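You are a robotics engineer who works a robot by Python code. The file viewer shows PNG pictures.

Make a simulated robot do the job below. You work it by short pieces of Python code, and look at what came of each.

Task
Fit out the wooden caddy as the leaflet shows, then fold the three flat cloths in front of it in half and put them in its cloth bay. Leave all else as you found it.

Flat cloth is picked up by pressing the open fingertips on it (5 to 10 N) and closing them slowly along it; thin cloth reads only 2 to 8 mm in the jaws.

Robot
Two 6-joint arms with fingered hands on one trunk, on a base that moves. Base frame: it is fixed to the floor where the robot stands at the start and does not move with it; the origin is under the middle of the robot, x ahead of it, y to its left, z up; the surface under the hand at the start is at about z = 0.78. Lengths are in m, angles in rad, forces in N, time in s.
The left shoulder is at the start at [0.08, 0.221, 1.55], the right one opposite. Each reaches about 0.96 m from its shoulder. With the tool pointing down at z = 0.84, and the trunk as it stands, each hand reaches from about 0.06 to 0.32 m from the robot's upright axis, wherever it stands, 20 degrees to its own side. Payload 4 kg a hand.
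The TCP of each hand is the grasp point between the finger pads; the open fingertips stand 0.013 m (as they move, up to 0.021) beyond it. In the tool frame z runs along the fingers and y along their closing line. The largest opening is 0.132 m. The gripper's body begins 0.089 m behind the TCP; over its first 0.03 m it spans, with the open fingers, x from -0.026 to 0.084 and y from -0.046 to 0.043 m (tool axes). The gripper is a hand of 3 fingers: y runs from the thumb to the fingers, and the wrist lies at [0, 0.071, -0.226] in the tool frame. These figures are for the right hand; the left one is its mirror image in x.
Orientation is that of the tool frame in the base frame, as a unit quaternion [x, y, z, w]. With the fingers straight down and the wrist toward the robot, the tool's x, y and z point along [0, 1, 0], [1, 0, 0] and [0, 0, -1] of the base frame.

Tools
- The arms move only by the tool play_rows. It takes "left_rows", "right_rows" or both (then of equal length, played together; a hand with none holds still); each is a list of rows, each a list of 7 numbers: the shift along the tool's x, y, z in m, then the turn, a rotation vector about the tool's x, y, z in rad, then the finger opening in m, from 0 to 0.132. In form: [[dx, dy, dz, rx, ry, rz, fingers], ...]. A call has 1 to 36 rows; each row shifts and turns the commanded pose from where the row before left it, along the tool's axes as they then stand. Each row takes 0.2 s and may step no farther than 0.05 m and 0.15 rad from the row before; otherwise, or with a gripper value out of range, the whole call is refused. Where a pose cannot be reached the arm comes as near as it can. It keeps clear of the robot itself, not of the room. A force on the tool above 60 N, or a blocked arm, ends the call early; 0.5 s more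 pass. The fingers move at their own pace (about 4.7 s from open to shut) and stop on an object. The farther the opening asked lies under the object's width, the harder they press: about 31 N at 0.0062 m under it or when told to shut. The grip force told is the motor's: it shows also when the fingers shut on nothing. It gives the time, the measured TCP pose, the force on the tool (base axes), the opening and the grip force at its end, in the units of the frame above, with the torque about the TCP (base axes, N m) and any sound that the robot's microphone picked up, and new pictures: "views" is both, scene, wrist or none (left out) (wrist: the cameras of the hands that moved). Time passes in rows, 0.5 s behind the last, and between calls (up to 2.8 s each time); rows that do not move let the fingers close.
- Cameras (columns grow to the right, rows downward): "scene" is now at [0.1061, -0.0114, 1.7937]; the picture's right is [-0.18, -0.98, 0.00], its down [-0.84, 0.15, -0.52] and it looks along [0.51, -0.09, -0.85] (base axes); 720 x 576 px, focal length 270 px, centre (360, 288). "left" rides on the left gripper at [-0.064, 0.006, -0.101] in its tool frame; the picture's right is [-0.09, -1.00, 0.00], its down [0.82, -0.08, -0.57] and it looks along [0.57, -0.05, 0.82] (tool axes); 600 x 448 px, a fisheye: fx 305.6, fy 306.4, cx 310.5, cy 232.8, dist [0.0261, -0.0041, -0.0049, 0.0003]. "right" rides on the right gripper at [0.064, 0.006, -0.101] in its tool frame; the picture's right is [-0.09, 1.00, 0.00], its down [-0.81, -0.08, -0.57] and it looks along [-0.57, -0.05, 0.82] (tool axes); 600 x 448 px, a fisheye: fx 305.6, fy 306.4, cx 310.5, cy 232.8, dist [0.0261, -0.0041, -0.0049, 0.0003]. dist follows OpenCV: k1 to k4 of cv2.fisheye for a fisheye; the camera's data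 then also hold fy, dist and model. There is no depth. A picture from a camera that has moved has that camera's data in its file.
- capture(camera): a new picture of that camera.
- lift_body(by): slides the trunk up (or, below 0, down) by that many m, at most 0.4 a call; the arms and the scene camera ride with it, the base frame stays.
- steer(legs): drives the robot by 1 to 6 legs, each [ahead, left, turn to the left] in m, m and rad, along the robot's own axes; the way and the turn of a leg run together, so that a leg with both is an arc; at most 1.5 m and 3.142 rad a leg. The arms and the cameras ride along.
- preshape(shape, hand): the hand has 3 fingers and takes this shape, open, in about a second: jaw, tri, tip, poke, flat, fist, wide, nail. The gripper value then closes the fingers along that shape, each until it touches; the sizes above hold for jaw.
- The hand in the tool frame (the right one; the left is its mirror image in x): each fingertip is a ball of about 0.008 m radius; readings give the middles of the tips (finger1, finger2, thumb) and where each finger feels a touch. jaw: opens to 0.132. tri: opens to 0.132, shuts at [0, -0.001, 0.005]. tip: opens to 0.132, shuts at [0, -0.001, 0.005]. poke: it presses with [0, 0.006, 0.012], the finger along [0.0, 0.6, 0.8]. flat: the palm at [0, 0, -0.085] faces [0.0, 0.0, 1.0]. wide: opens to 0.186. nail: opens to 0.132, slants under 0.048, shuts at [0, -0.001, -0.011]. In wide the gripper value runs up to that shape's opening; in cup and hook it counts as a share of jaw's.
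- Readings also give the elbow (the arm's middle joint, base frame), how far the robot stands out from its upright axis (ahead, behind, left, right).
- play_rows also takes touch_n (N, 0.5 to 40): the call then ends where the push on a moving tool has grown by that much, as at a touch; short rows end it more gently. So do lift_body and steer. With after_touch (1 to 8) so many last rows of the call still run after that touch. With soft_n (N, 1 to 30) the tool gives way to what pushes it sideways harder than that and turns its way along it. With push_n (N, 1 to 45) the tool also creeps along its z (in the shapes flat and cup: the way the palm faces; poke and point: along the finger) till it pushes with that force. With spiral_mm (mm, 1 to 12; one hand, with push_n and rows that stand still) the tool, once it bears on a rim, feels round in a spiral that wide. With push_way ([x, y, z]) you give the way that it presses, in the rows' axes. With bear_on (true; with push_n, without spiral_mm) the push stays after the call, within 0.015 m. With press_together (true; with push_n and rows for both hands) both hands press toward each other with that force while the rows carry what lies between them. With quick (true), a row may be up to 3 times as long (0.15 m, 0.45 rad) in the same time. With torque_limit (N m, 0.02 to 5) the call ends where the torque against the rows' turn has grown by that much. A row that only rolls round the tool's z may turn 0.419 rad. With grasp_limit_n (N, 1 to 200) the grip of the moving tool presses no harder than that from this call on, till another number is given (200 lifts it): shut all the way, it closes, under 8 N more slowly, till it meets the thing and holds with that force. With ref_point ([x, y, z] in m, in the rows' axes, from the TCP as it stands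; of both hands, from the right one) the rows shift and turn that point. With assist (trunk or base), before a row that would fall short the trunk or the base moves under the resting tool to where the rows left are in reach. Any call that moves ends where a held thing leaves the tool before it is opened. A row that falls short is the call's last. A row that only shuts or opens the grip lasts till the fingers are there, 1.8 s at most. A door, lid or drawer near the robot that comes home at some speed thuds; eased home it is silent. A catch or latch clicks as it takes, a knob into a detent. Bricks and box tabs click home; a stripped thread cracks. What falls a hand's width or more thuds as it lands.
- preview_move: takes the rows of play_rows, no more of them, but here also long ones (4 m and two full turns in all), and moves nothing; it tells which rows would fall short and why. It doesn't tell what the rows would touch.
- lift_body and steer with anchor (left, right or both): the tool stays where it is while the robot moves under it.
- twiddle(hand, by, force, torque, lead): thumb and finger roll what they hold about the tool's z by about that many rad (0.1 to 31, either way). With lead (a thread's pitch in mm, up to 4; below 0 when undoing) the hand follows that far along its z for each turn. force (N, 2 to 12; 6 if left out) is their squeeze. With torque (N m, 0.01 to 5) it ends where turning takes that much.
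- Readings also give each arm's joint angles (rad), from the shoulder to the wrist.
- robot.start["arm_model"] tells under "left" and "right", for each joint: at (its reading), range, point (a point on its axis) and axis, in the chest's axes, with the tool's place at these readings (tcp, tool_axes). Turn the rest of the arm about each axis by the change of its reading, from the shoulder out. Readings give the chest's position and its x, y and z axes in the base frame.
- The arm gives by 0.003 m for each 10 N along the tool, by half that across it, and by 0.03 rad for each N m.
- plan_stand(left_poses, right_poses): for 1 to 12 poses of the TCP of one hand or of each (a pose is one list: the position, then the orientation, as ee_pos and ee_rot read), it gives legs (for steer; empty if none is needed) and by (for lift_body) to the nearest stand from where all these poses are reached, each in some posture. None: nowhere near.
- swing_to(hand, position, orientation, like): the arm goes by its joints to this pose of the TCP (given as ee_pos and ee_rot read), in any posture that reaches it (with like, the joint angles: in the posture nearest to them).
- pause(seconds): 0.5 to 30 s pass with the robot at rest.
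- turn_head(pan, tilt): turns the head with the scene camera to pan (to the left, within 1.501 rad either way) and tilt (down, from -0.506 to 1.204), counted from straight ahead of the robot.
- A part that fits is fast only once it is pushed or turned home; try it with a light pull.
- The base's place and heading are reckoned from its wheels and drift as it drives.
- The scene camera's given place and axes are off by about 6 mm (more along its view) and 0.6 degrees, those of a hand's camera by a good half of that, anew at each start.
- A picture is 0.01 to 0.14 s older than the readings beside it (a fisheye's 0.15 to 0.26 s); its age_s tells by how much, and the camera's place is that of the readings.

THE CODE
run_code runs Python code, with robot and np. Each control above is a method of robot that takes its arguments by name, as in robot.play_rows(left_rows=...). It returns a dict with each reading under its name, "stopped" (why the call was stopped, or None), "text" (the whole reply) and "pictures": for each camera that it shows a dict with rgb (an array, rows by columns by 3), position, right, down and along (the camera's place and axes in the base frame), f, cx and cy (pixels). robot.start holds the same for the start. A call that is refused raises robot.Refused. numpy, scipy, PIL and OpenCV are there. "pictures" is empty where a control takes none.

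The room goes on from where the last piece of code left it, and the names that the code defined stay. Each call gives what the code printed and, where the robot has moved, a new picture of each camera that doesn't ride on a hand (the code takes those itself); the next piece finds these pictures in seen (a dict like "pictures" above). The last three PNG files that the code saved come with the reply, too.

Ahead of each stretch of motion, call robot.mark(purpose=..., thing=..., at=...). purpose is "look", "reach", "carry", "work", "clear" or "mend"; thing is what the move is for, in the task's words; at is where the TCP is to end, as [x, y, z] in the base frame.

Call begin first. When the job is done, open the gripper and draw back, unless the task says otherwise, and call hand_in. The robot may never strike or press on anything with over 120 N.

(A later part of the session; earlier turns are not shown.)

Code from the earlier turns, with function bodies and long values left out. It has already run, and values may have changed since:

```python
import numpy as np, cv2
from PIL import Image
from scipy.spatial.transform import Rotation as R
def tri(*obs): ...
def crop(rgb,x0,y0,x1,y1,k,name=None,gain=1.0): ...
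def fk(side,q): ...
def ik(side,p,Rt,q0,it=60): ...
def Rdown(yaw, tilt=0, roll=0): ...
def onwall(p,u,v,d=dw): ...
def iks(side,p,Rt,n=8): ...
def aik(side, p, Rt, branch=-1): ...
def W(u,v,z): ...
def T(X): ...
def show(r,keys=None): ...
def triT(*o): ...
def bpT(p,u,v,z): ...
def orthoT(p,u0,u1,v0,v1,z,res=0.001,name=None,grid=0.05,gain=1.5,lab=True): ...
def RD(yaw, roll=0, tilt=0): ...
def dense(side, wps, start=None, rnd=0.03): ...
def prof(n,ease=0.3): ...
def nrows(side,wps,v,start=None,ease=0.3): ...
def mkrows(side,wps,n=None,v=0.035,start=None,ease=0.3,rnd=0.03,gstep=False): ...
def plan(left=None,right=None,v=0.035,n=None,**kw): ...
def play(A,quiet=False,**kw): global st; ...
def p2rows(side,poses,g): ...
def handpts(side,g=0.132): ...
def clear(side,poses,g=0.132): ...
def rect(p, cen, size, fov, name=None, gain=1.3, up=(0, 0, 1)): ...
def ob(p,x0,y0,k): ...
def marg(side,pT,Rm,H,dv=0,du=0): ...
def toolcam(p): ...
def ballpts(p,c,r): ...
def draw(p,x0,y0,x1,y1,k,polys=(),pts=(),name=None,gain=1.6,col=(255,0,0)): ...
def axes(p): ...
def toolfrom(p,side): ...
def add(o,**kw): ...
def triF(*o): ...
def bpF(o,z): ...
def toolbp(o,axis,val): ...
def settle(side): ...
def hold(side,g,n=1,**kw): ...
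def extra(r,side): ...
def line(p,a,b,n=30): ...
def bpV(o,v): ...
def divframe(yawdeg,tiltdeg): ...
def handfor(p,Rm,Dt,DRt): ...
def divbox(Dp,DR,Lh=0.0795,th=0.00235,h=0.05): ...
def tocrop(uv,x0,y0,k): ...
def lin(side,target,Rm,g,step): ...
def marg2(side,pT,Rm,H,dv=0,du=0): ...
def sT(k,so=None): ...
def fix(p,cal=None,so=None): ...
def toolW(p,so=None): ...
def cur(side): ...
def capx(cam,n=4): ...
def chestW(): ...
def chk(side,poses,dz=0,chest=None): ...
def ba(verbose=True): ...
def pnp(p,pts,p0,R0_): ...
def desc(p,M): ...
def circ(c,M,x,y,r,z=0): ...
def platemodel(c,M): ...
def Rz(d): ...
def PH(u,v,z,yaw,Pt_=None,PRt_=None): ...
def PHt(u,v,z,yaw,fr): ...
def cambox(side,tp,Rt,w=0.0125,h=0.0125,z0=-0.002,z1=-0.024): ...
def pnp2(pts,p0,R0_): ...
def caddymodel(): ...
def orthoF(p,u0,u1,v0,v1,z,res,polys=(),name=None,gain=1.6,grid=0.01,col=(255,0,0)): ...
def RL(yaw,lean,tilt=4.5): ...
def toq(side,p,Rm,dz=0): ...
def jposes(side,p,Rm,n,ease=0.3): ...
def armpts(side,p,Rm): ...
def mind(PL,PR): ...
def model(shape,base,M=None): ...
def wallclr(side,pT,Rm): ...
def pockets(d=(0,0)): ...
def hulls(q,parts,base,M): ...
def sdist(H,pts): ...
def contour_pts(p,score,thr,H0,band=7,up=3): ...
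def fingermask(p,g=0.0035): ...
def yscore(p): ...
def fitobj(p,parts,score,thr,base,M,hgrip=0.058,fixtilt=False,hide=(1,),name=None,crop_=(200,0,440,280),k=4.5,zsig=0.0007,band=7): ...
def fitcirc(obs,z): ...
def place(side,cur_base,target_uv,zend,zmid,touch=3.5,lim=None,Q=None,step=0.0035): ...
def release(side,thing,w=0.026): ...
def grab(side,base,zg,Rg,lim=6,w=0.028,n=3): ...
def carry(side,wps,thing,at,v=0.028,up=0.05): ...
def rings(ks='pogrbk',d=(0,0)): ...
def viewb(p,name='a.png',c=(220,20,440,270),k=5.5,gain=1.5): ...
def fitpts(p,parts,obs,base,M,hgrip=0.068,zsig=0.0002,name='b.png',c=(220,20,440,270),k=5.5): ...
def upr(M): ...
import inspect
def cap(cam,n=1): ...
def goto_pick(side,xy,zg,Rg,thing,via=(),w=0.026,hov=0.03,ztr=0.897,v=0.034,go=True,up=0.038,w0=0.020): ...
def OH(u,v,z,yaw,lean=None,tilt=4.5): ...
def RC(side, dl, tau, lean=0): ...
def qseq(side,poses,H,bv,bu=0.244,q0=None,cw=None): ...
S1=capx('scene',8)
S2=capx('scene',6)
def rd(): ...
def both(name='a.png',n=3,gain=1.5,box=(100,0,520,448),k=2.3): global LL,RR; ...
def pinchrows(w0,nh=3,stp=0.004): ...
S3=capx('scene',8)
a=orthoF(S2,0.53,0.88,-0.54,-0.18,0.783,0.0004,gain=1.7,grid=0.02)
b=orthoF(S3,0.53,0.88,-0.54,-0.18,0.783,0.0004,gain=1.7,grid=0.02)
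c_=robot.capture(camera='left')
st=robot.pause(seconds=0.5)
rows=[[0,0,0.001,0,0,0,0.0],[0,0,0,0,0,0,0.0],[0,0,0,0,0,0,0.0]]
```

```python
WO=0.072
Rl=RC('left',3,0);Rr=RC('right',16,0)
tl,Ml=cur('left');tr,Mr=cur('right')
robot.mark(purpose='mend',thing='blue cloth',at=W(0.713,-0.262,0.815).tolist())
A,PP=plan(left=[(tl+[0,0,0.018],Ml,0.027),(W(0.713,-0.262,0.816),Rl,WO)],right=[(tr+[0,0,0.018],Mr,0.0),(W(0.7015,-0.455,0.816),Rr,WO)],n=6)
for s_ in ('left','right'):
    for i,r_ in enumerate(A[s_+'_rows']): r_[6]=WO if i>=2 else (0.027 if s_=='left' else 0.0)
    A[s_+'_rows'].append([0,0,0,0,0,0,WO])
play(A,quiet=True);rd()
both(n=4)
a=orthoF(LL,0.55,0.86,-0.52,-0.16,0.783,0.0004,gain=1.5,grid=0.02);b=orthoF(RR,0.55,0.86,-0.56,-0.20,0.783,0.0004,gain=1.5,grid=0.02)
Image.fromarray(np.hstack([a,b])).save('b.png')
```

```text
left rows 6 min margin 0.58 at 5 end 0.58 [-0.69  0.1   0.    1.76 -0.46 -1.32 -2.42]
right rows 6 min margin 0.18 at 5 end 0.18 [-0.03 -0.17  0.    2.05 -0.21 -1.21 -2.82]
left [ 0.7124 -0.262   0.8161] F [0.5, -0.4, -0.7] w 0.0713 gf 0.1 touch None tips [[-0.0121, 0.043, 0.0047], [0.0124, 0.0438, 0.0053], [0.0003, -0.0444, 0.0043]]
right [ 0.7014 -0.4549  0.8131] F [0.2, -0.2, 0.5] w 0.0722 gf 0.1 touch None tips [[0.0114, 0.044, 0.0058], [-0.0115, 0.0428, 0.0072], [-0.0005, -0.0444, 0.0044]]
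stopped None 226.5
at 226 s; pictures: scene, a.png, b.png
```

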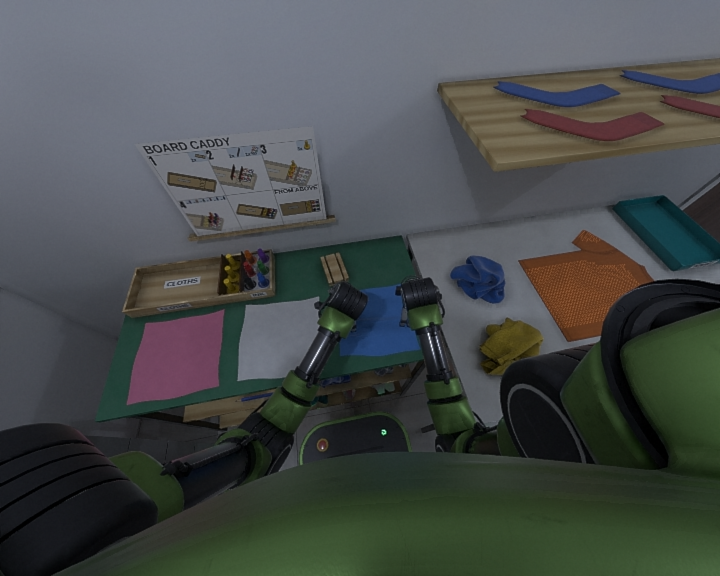

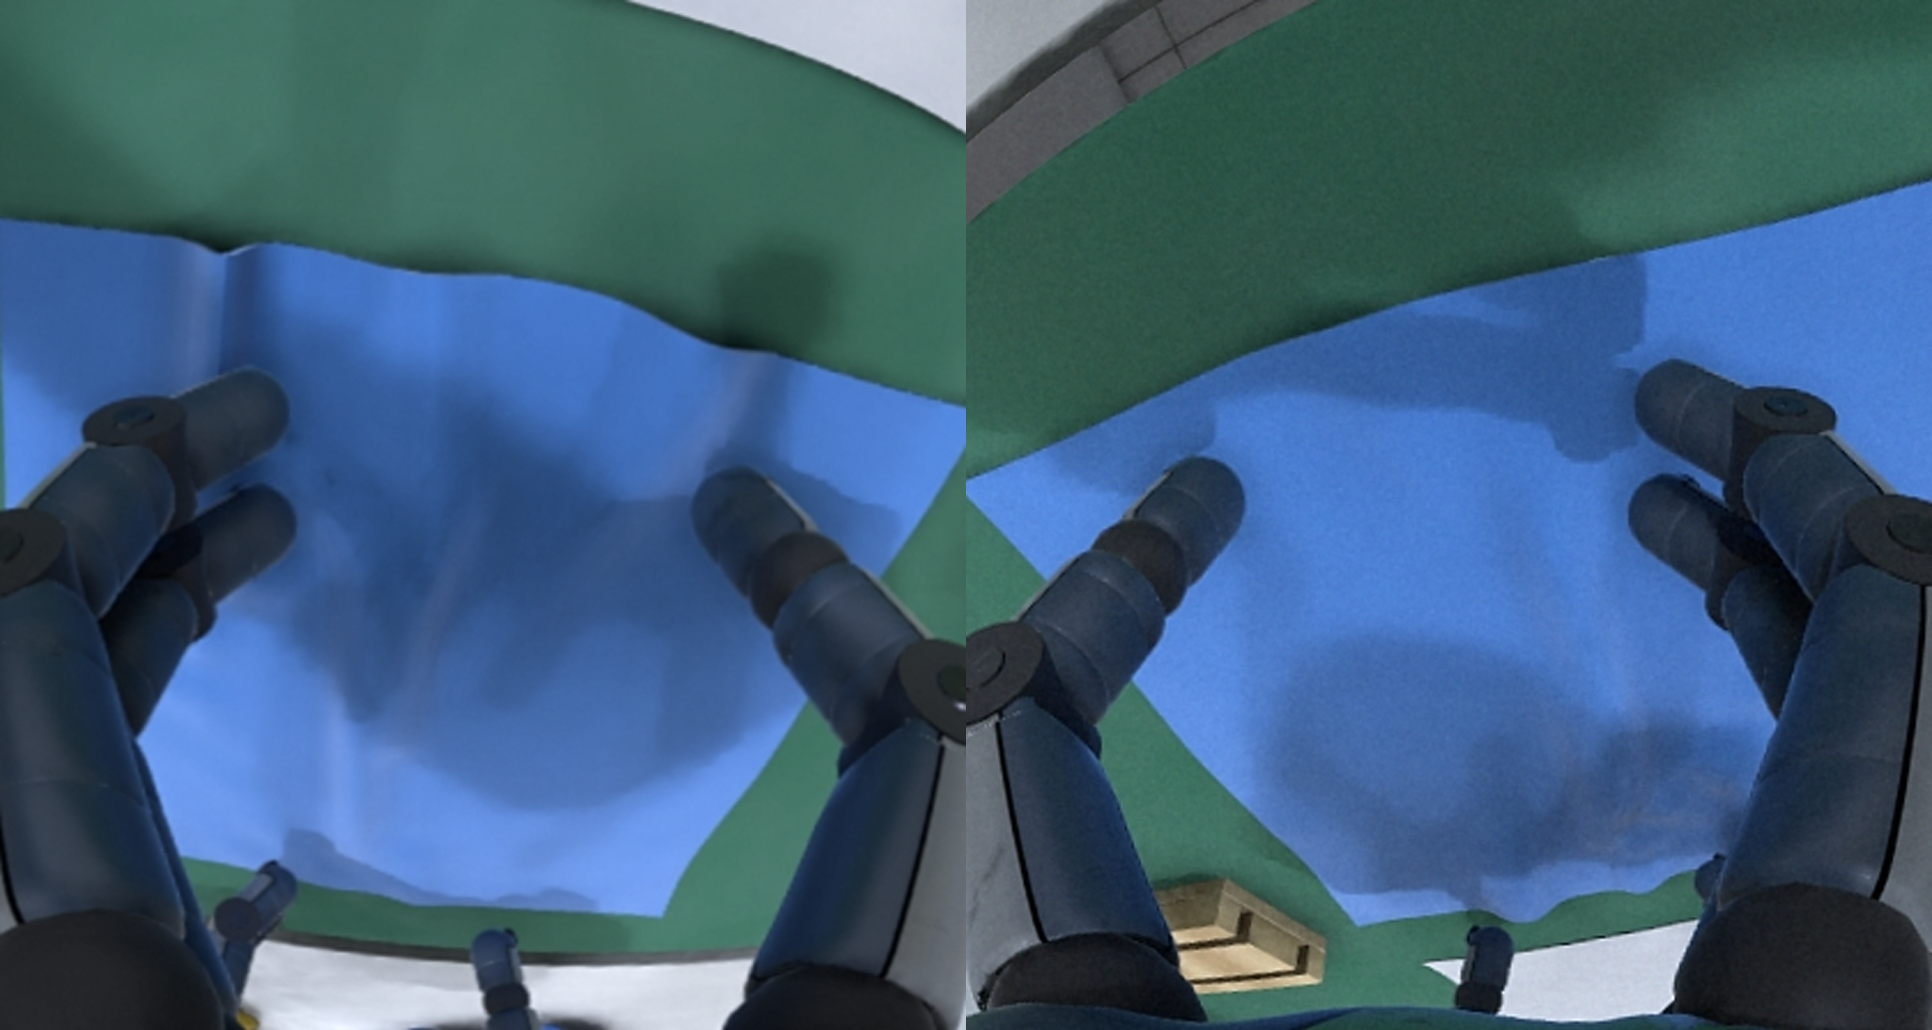

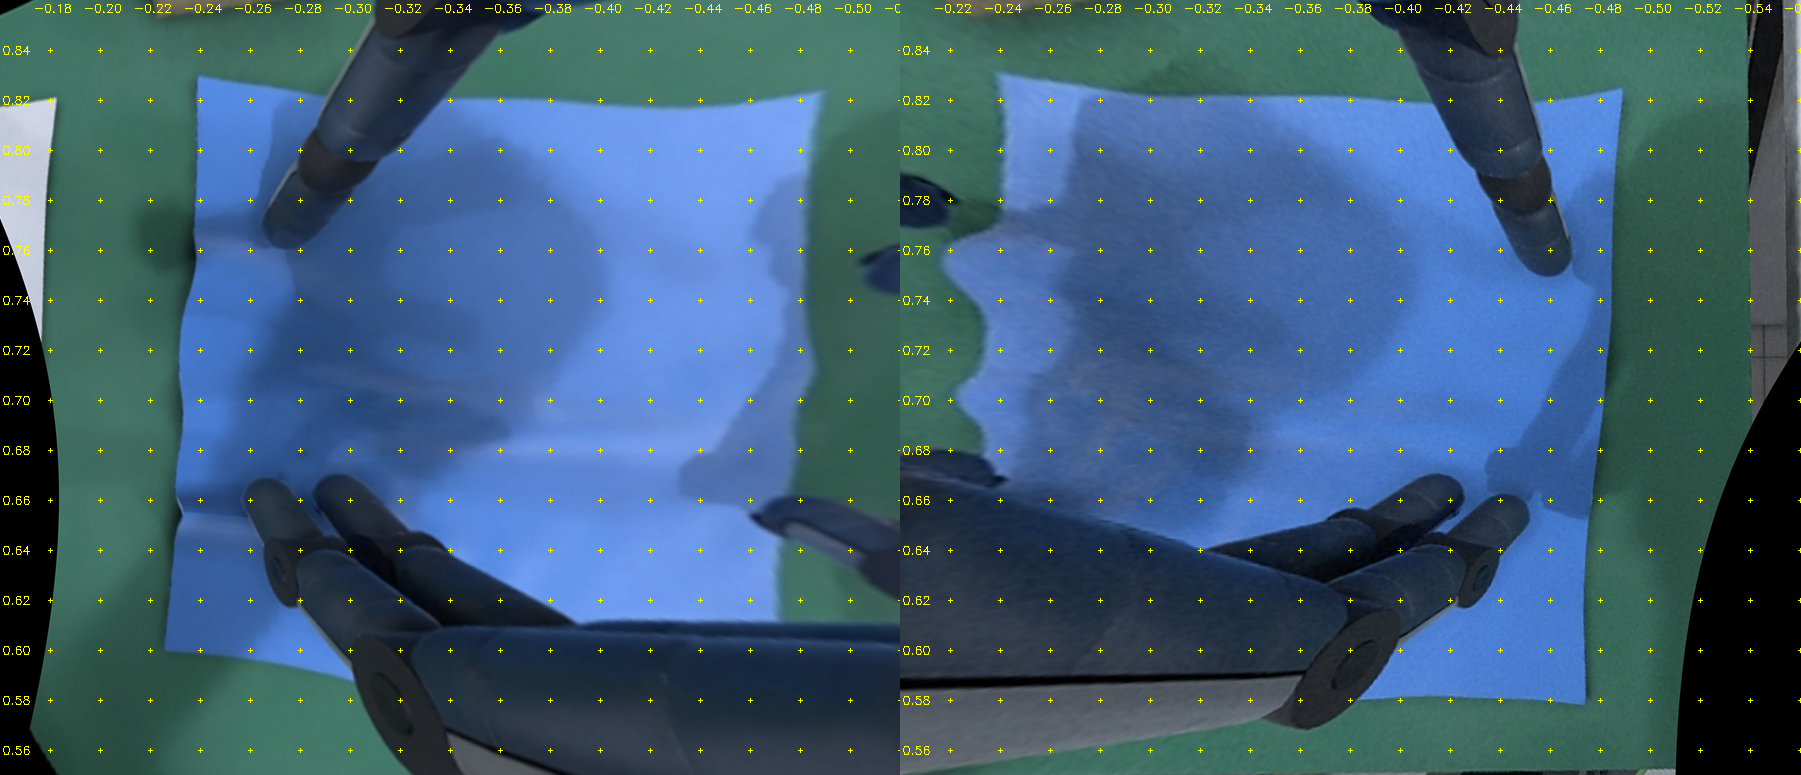

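```python
def press(gl,gr,Rl,Rr,w,F=9,v=0.012,nh=4):
    A,PP=plan(left=[(gl,Rl,w)],right=[(gr,Rr,w)],v=v)
    for s_ in ('left','right'):
        for r_ in A[s_+'_rows']: r_[6]=w
    play(A,quiet=True)
    z7=[0,0,0,0,0,0,w]
    play({'left_rows':[z7]*nh,'right_rows':[z7]*nh},quiet=True,push_n=F);rd()
robot.mark(purpose='reach',thing='blue cloth',at=W(0.713,-0.262,0.796).tolist())
press(W(0.713,-0.262,0.798),W(0.7015,-0.455,0.7975),Rl,Rr,WO)
if min(st['left_force'][2],st['right_force'][2])>5:
    rows=[[0,0,0,0,0,0,0.0]]*3
    play({'left_rows':rows,'right_rows':rows},quiet=True);rd();print(st.get('left_mean force'),st.get('right_mean force'))
both(n=4,gain=1.6)
```

```text
left rows 2 min margin 0.6 at 0 end 0.61 [-0.69  0.09  0.    1.72 -0.47 -1.28 -2.39]
right rows 2 min margin 0.19 at 0 end 0.19 [-0.03 -0.18  0.    2.01 -0.22 -1.15 -2.81]
left [ 0.7135 -0.262   0.7953] F [-0.7, 1.7, 11.1] w 0.0711 gf 0.0 touch None tips [[-0.0123, 0.0435, 0.0044], [0.0122, 0.0437, 0.0045], [0.0003, -0.0444, 0.0043]]
right [ 0.7013 -0.4547  0.7944] F [0.9, -0.9, 8.4] w 0.0715 gf 0.0 touch None tips [[0.0124, 0.0439, 0.0051], [-0.0124, 0.0443, 0.0043], [0.0005, -0.0451, 0.0039]]
stopped None 229.0
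left [ 0.7138 -0.2633  0.7945] F [0.8, -3.0, 7.0] w 0.0119 gf 31.2 touch None tips [[-0.0124, 0.0119, 0.0047], [0.0111, 0.0096, 0.0035], [0.001, -0.0032, -0.0017]]
right [ 0.7018 -0.4551  0.7936] F [1.4, 0.8, 5.8] w 0.0132 gf 31.1 touch None tips [[0.0121, 0.0165, 0.0033], [-0.0119, 0.0174, 0.0023], [0.0002, 0.0067, -0.005]]
stopped None 232.3
[-0.16, -0.59, 6.92] [0.05, 0.03, 7.12]
at 232 s; pictures: scene, a.png
```

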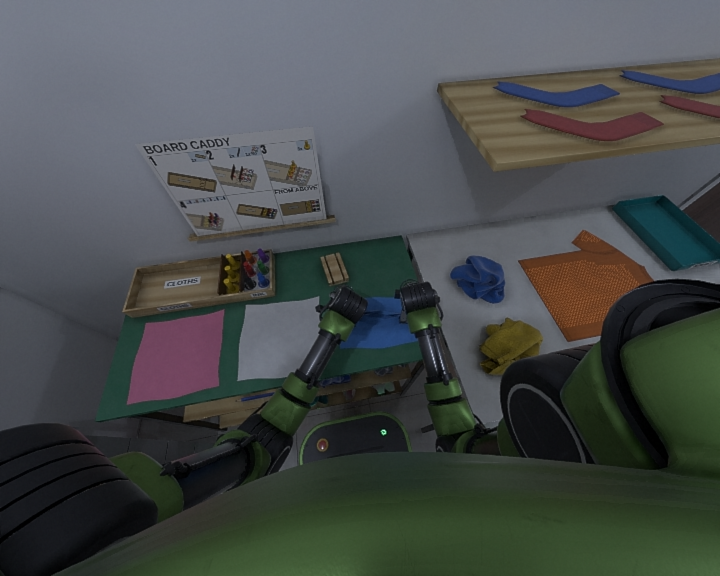

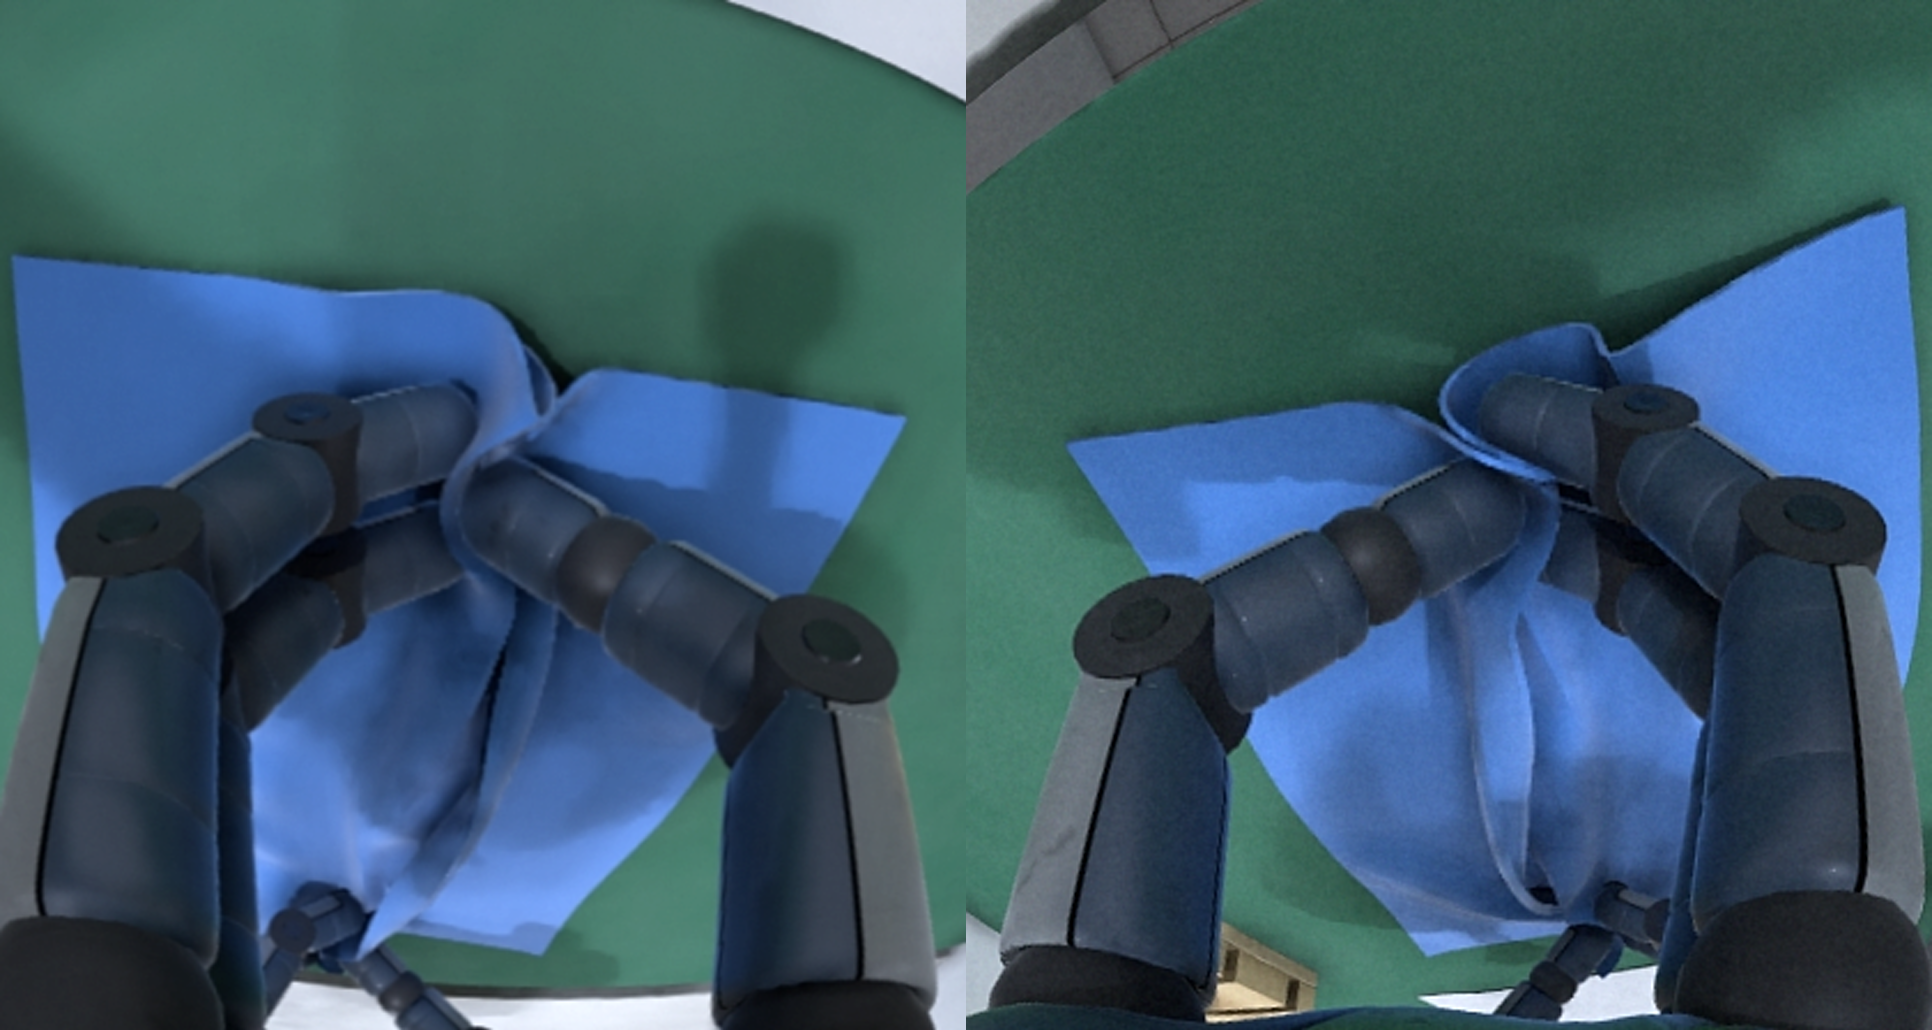

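```python
both(n=8,gain=1.9,box=(230,110,410,330),k=5.3)
a=orthoF(LL,0.57,0.84,-0.52,-0.18,0.783,0.00036,gain=1.5,grid=0.02);b=orthoF(RR,0.57,0.84,-0.54,-0.20,0.783,0.00036,gain=1.5,grid=0.02)
Image.fromarray(np.hstack([a,b])).save('b.png')
S3=capx('scene',8);crop(S3['rgb'],310,270,450,370,9,'c.png',1.8)
```

```text
at 232 s; pictures: a.png, b.png, c.png
```

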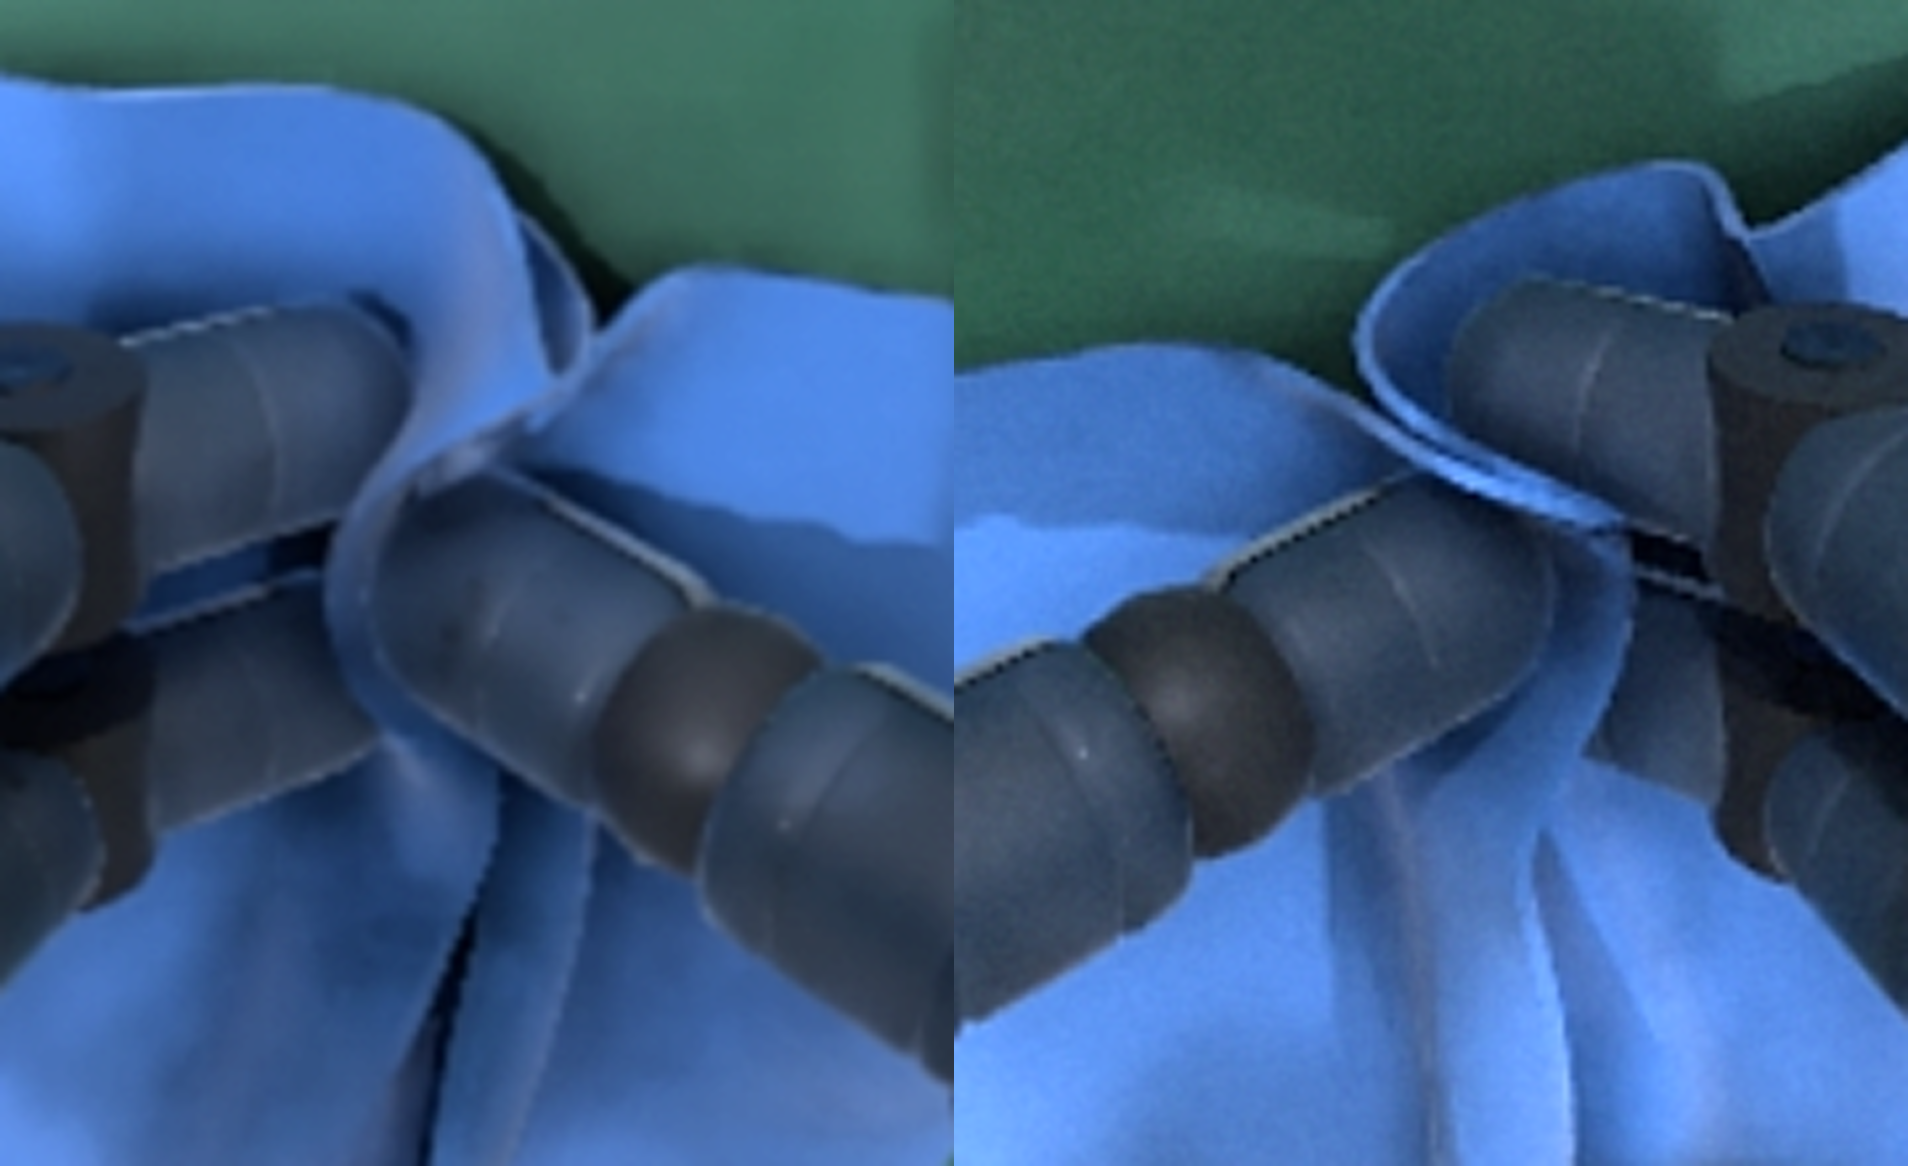

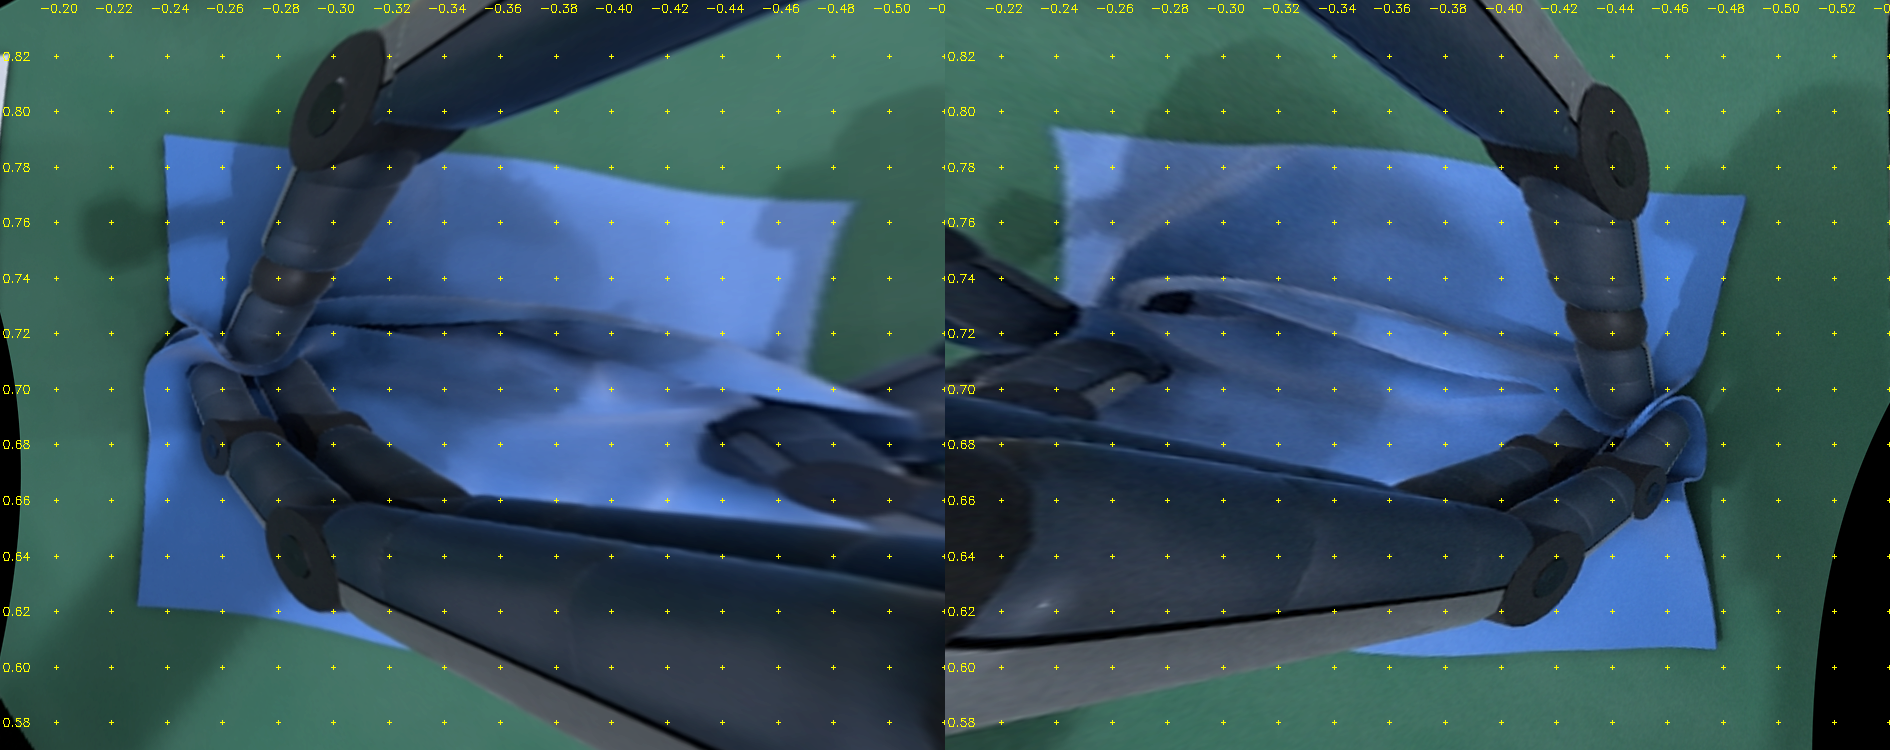

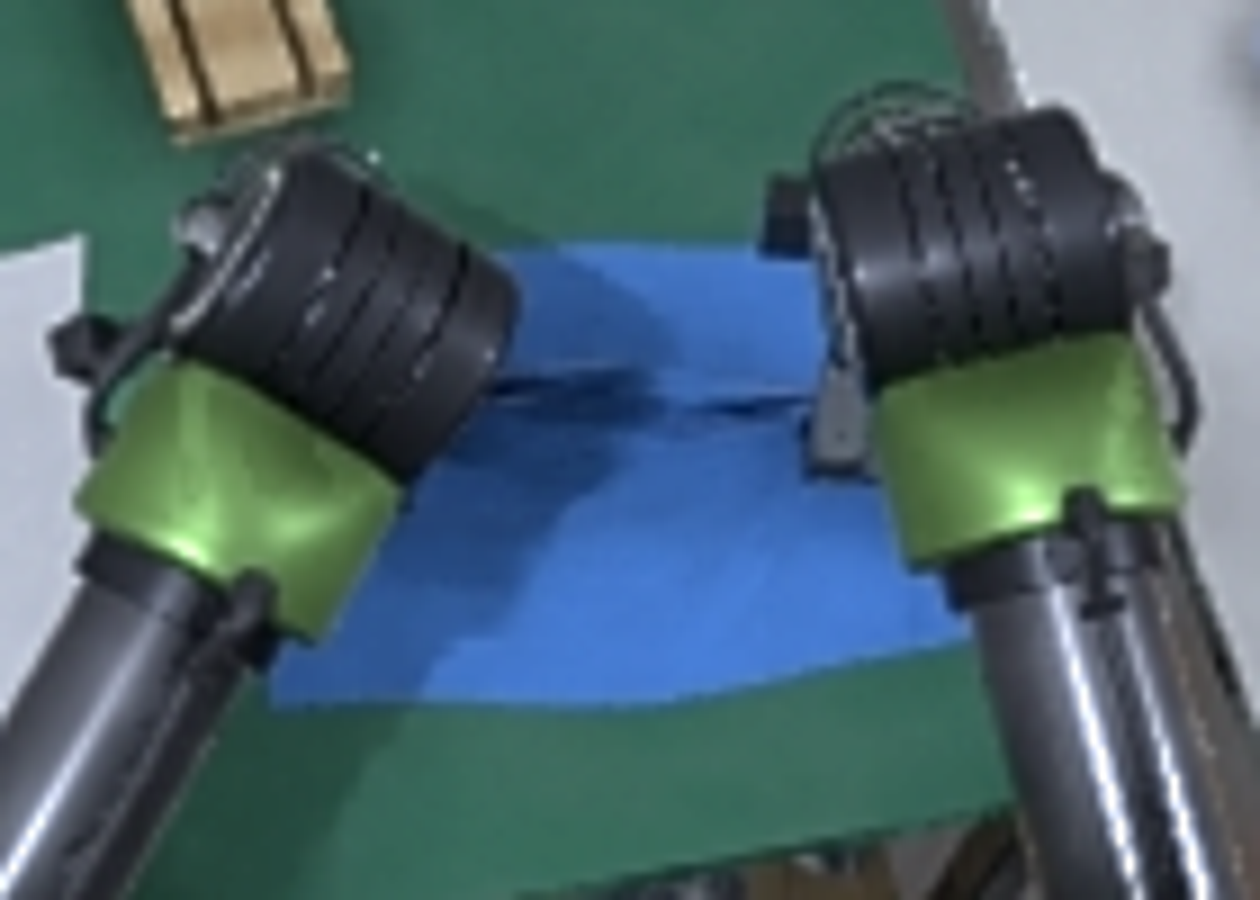

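```python
def pinchpt(side):
    t=np.array(st[side+'_fingertips']);return 0.5*(t[:2].mean(0)+t[2])
PO={s_:pinchpt(s_) for s_ in ('left','right')}
P0={s_:cur(s_)[0]+cur(s_)[1]@PO[s_] for s_ in PO};print({k:T(v).round(4) for k,v in P0.items()},PO)
SEP=np.linalg.norm(P0['left']-P0['right']);print(SEP)
def two(u,vc,z,tau,dl,dr,sep=None,du=0,dz=0):
    sep=SEP if sep is None else sep;out={}
    for s_,sg,d in (('left',1,dl),('right',-1,dr)):
        M=RC(s_,d,tau);out[s_]=(W(u+sg*du/2,vc+sg*sep/2,z+sg*dz/2)-M@PO[s_],M,0.0)
    return out
def rows2(wps,n,ease=0.3,g=None):
    # both hands along the same parameter curve, so their spacing is kept
    wps=[np.array(w,float) for w in wps];Pm=np.array(wps)
    cost=np.r_[0,np.cumsum([max(np.linalg.norm((b-a)[:3]),np.radians(np.abs(b-a)[3:6].max())/3.6,1e-4) for a,b in zip(Pm[:-1],Pm[1:])])]
    s=np.linspace(0,cost[-1],400);X=np.stack([np.interp(s,cost,Pm[:,k]) for k in range(Pm.shape[1])],1)
    for i in range(1,len(Pm)-1):
        r=min(0.04,(cost[i]-cost[i-1])*0.5,(cost[i+1]-cost[i])*0.5)
        f=lambda t:np.array([np.interp(t,cost,Pm[:,k]) for k in range(Pm.shape[1])])
        m=np.abs(s-cost[i])<r;t=((s[m]-cost[i]+r)/(2*r))[:,None];X[m]=(1-t)**2*f(cost[i]-r)+2*t*(1-t)*Pm[i]+t*t*f(cost[i]+r)
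    Ps=[np.array([np.interp(t,s,X[:,k]) for k in range(X.shape[1])]) for t in prof(n,ease)*cost[-1]]
    A={};PP={};t0=two(*Pm[0])
    for s_ in ('left','right'):
        p0,M0=cur(s_);e=p0-t0[s_][0];er=R.from_matrix(M0@t0[s_][1].T).as_rotvec();PP[s_]=[]
        for x,t in zip(Ps,prof(n,ease)):
            p,M,_=two(*x)[s_];k=max(0,1-2*t);PP[s_].append((p+e*k,R.from_rotvec(er*k).as_matrix()@M))
        A[s_+'_rows']=p2rows(s_,PP[s_],0.0 if g is None else g)
        q,m=qseq(s_,PP[s_],0,0,q0=np.array(st[s_+'_joint angles']),cw=chestW());a=np.array(A[s_+'_rows'])
        print(s_,'start err',np.linalg.norm(e).round(4),'margin',m.min().round(2),'at',m.argmin(),'dq',np.abs(np.diff(q,axis=0)).max().round(2),'step',np.linalg.norm(a[:,:3],axis=1).max().round(3),np.linalg.norm(a[:,3:6],axis=1).max().round(3),'end q',q[-1].round(2),'wall',min(wallclr(s_,T(p),M) for p,M in PP[s_]))
    return A,PP
def now2(tau,dl,dr):
    l,r=[T(cur(s_)[0]+cur(s_)[1]@PO[s_]) for s_ in ('left','right')];m=(l+r)/2
    return [m[0],m[1],m[2],tau,dl,dr,l[1]-r[1],l[0]-r[0],l[2]-r[2]]
w0=now2(0,3,16);print(np.round(w0,4))
w1=list(w0);w1[2]=0.87;w1[3]=3
w2=[0.715,w0[1]+0.02,0.945,15,8,16,SEP,0,0]
A,PP=rows2([w0,w1,w2],10)
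robot.mark(purpose='work',thing='blue cloth',at=PP['left'][-1][0].tolist())
play(A,quiet=True);rd();both(gain=1.7,box=(60,0,560,448),k=1.95)
S3=capx('scene',8);crop(S3['rgb'],290,240,470,380,7,'c.png',1.8)
```

```text
{'left': array([ 0.7101, -0.2636,  0.7932]), 'right': array([ 0.6904, -0.452 ,  0.7946])} {'left': array([0.000175, 0.003775, 0.0012  ]), 'right': array([ 0.00015 ,  0.011825, -0.0011  ])}
0.18941394733032973
[ 0.7002 -0.3578  0.7939  0.      3.     16.      0.1884  0.0197 -0.0014]
left start err 0.0 margin 0.45 at 9 dq 0.05 step 0.02 0.055 end q [-0.74  0.08  0.    2.11 -0.67 -1.46 -2.43] wall 0.2403
right start err 0.0001 margin 0.17 at 3 dq 0.05 step 0.02 0.051 end q [-0.1  -0.15  0.    2.36 -0.28 -1.29 -2.78] wall 0.2685
left [ 0.7184 -0.2414  0.9442] F [-0.1, -1.6, -1.4] w 0.0088 gf 30.9 touch None tips [[-0.0119, 0.01, 0.0039], [0.0122, 0.0088, 0.0028], [0.0003, -0.0035, -0.0011]]
right [ 0.7263 -0.4357  0.9441] F [-0.5, 0.1, 0.5] w 0.0088 gf 31.4 touch None tips [[0.0121, 0.0165, 0.0033], [-0.012, 0.0184, 0.0044], [0.0001, 0.008, -0.0037]]
stopped None 235.0
at 236 s; pictures: scene, a.png, c.png
```

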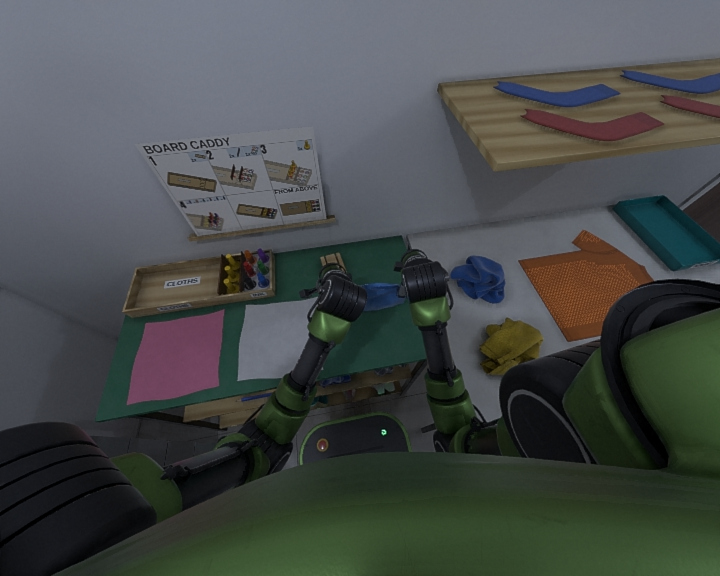

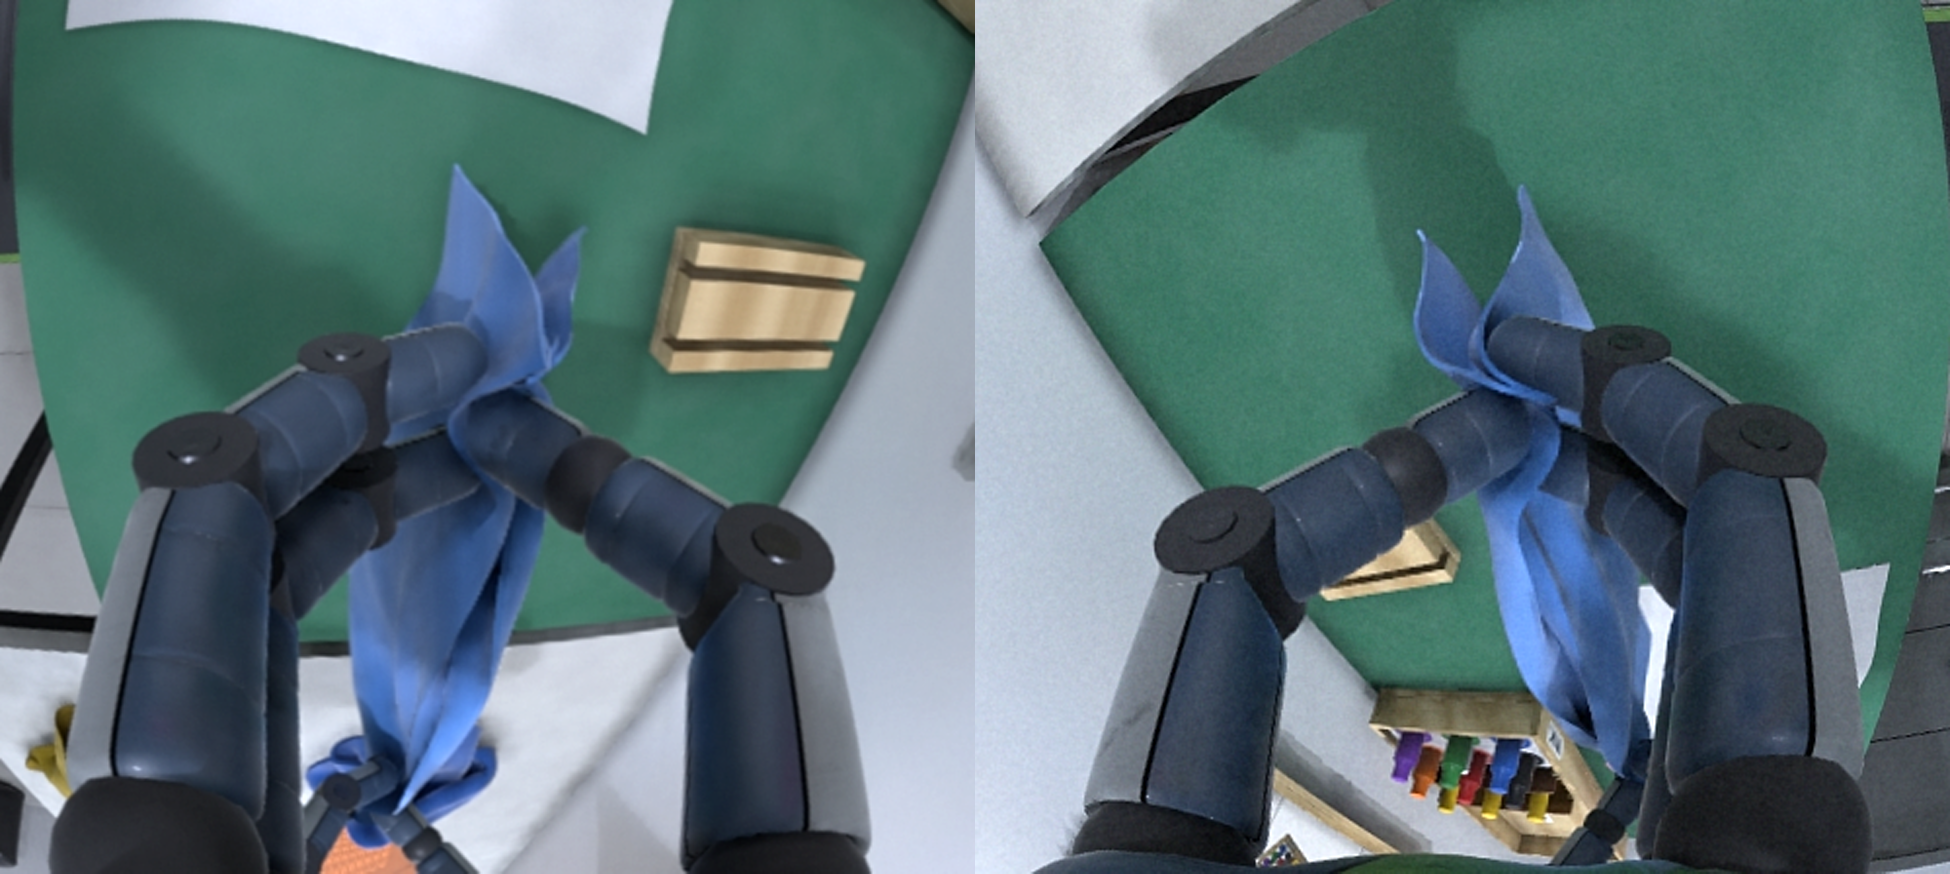

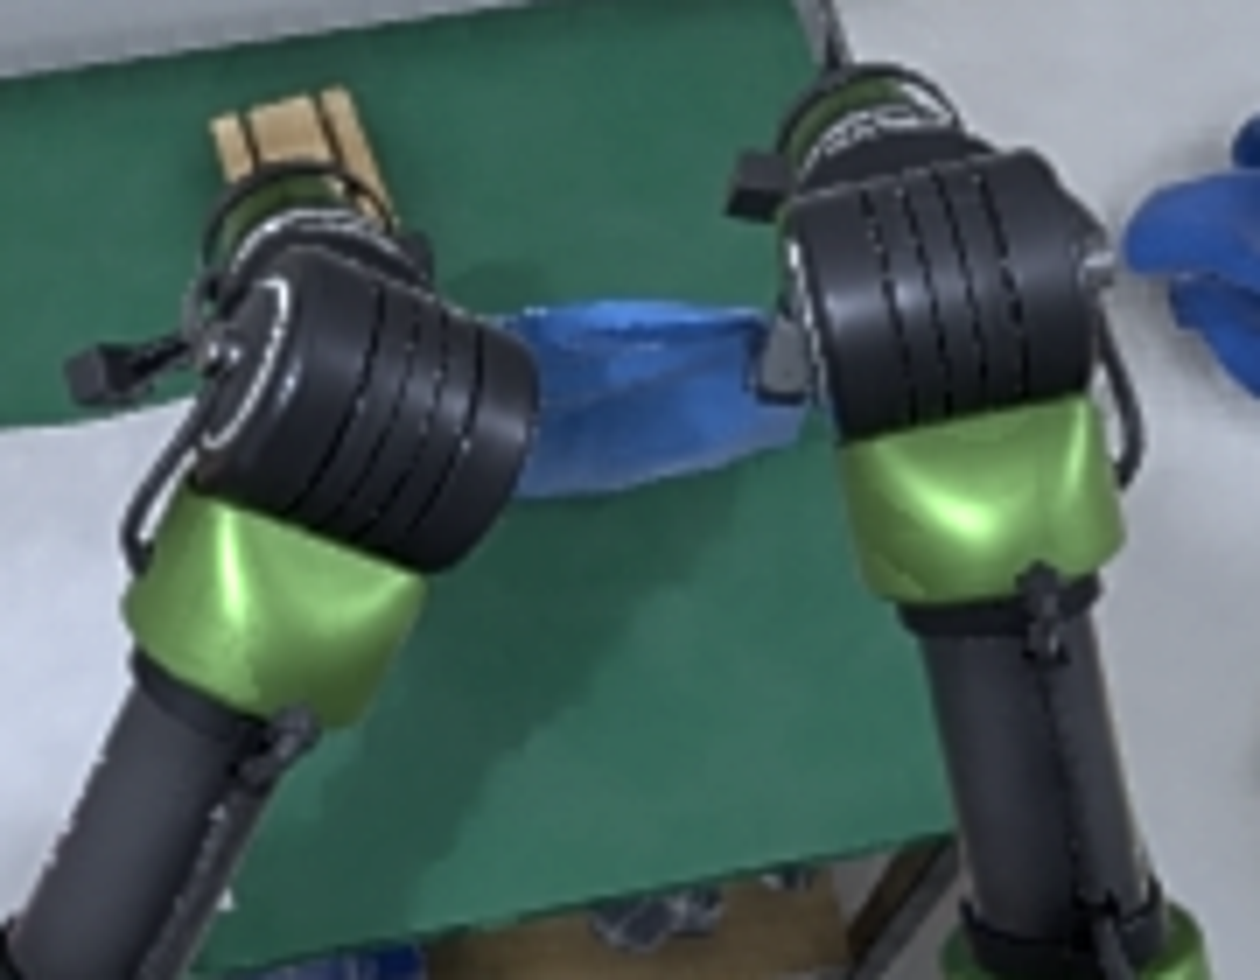

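```python
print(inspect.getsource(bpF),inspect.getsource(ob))
def rayT(p,x,y):
    a=bpF((p,x,y),0.0);c=T(fix(p)['position']);d=a-c;return c,d/np.linalg.norm(d)
def corner(p,x,y,pin,Ls):
    c,d=rayT(p,x,y);out=[]
    for L_ in Ls:
        b=(c-pin)@d;t=-b+np.sqrt(max(b*b-((c-pin)@(c-pin)-L_*L_),0));out.append((c+t*d-pin).round(3).tolist())
    return out
pin={s_:T(cur(s_)[0]+cur(s_)[1]@PO[s_]) for s_ in PO};print(pin)
k=1.95
print('L near',corner(LL,60+457/k,165/k,pin['left'],[0.095,0.105]));print('L far',corner(LL,60+583/k,229/k,pin['left'],[0.075,0.085]))
print('R near',corner(RR,60+(1521-975)/k,185/k,pin['right'],[0.095,0.105]));print('R far',corner(RR,60+(1419-975)/k,230/k,pin['right'],[0.075,0.085]))
orthoF(S1,0.80,1.06,-0.06,0.48,0.827,0.0003,name='a.png',gain=1.7,grid=0.02);None
```

```text
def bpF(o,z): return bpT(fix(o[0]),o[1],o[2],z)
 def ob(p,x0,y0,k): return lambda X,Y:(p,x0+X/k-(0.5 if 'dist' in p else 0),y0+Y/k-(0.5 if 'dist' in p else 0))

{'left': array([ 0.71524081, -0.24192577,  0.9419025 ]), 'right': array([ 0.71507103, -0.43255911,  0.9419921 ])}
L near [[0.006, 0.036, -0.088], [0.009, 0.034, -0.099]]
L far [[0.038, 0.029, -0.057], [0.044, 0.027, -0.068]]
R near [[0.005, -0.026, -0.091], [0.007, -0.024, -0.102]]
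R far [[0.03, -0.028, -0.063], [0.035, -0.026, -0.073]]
at 236 s; pictures: a.png
```

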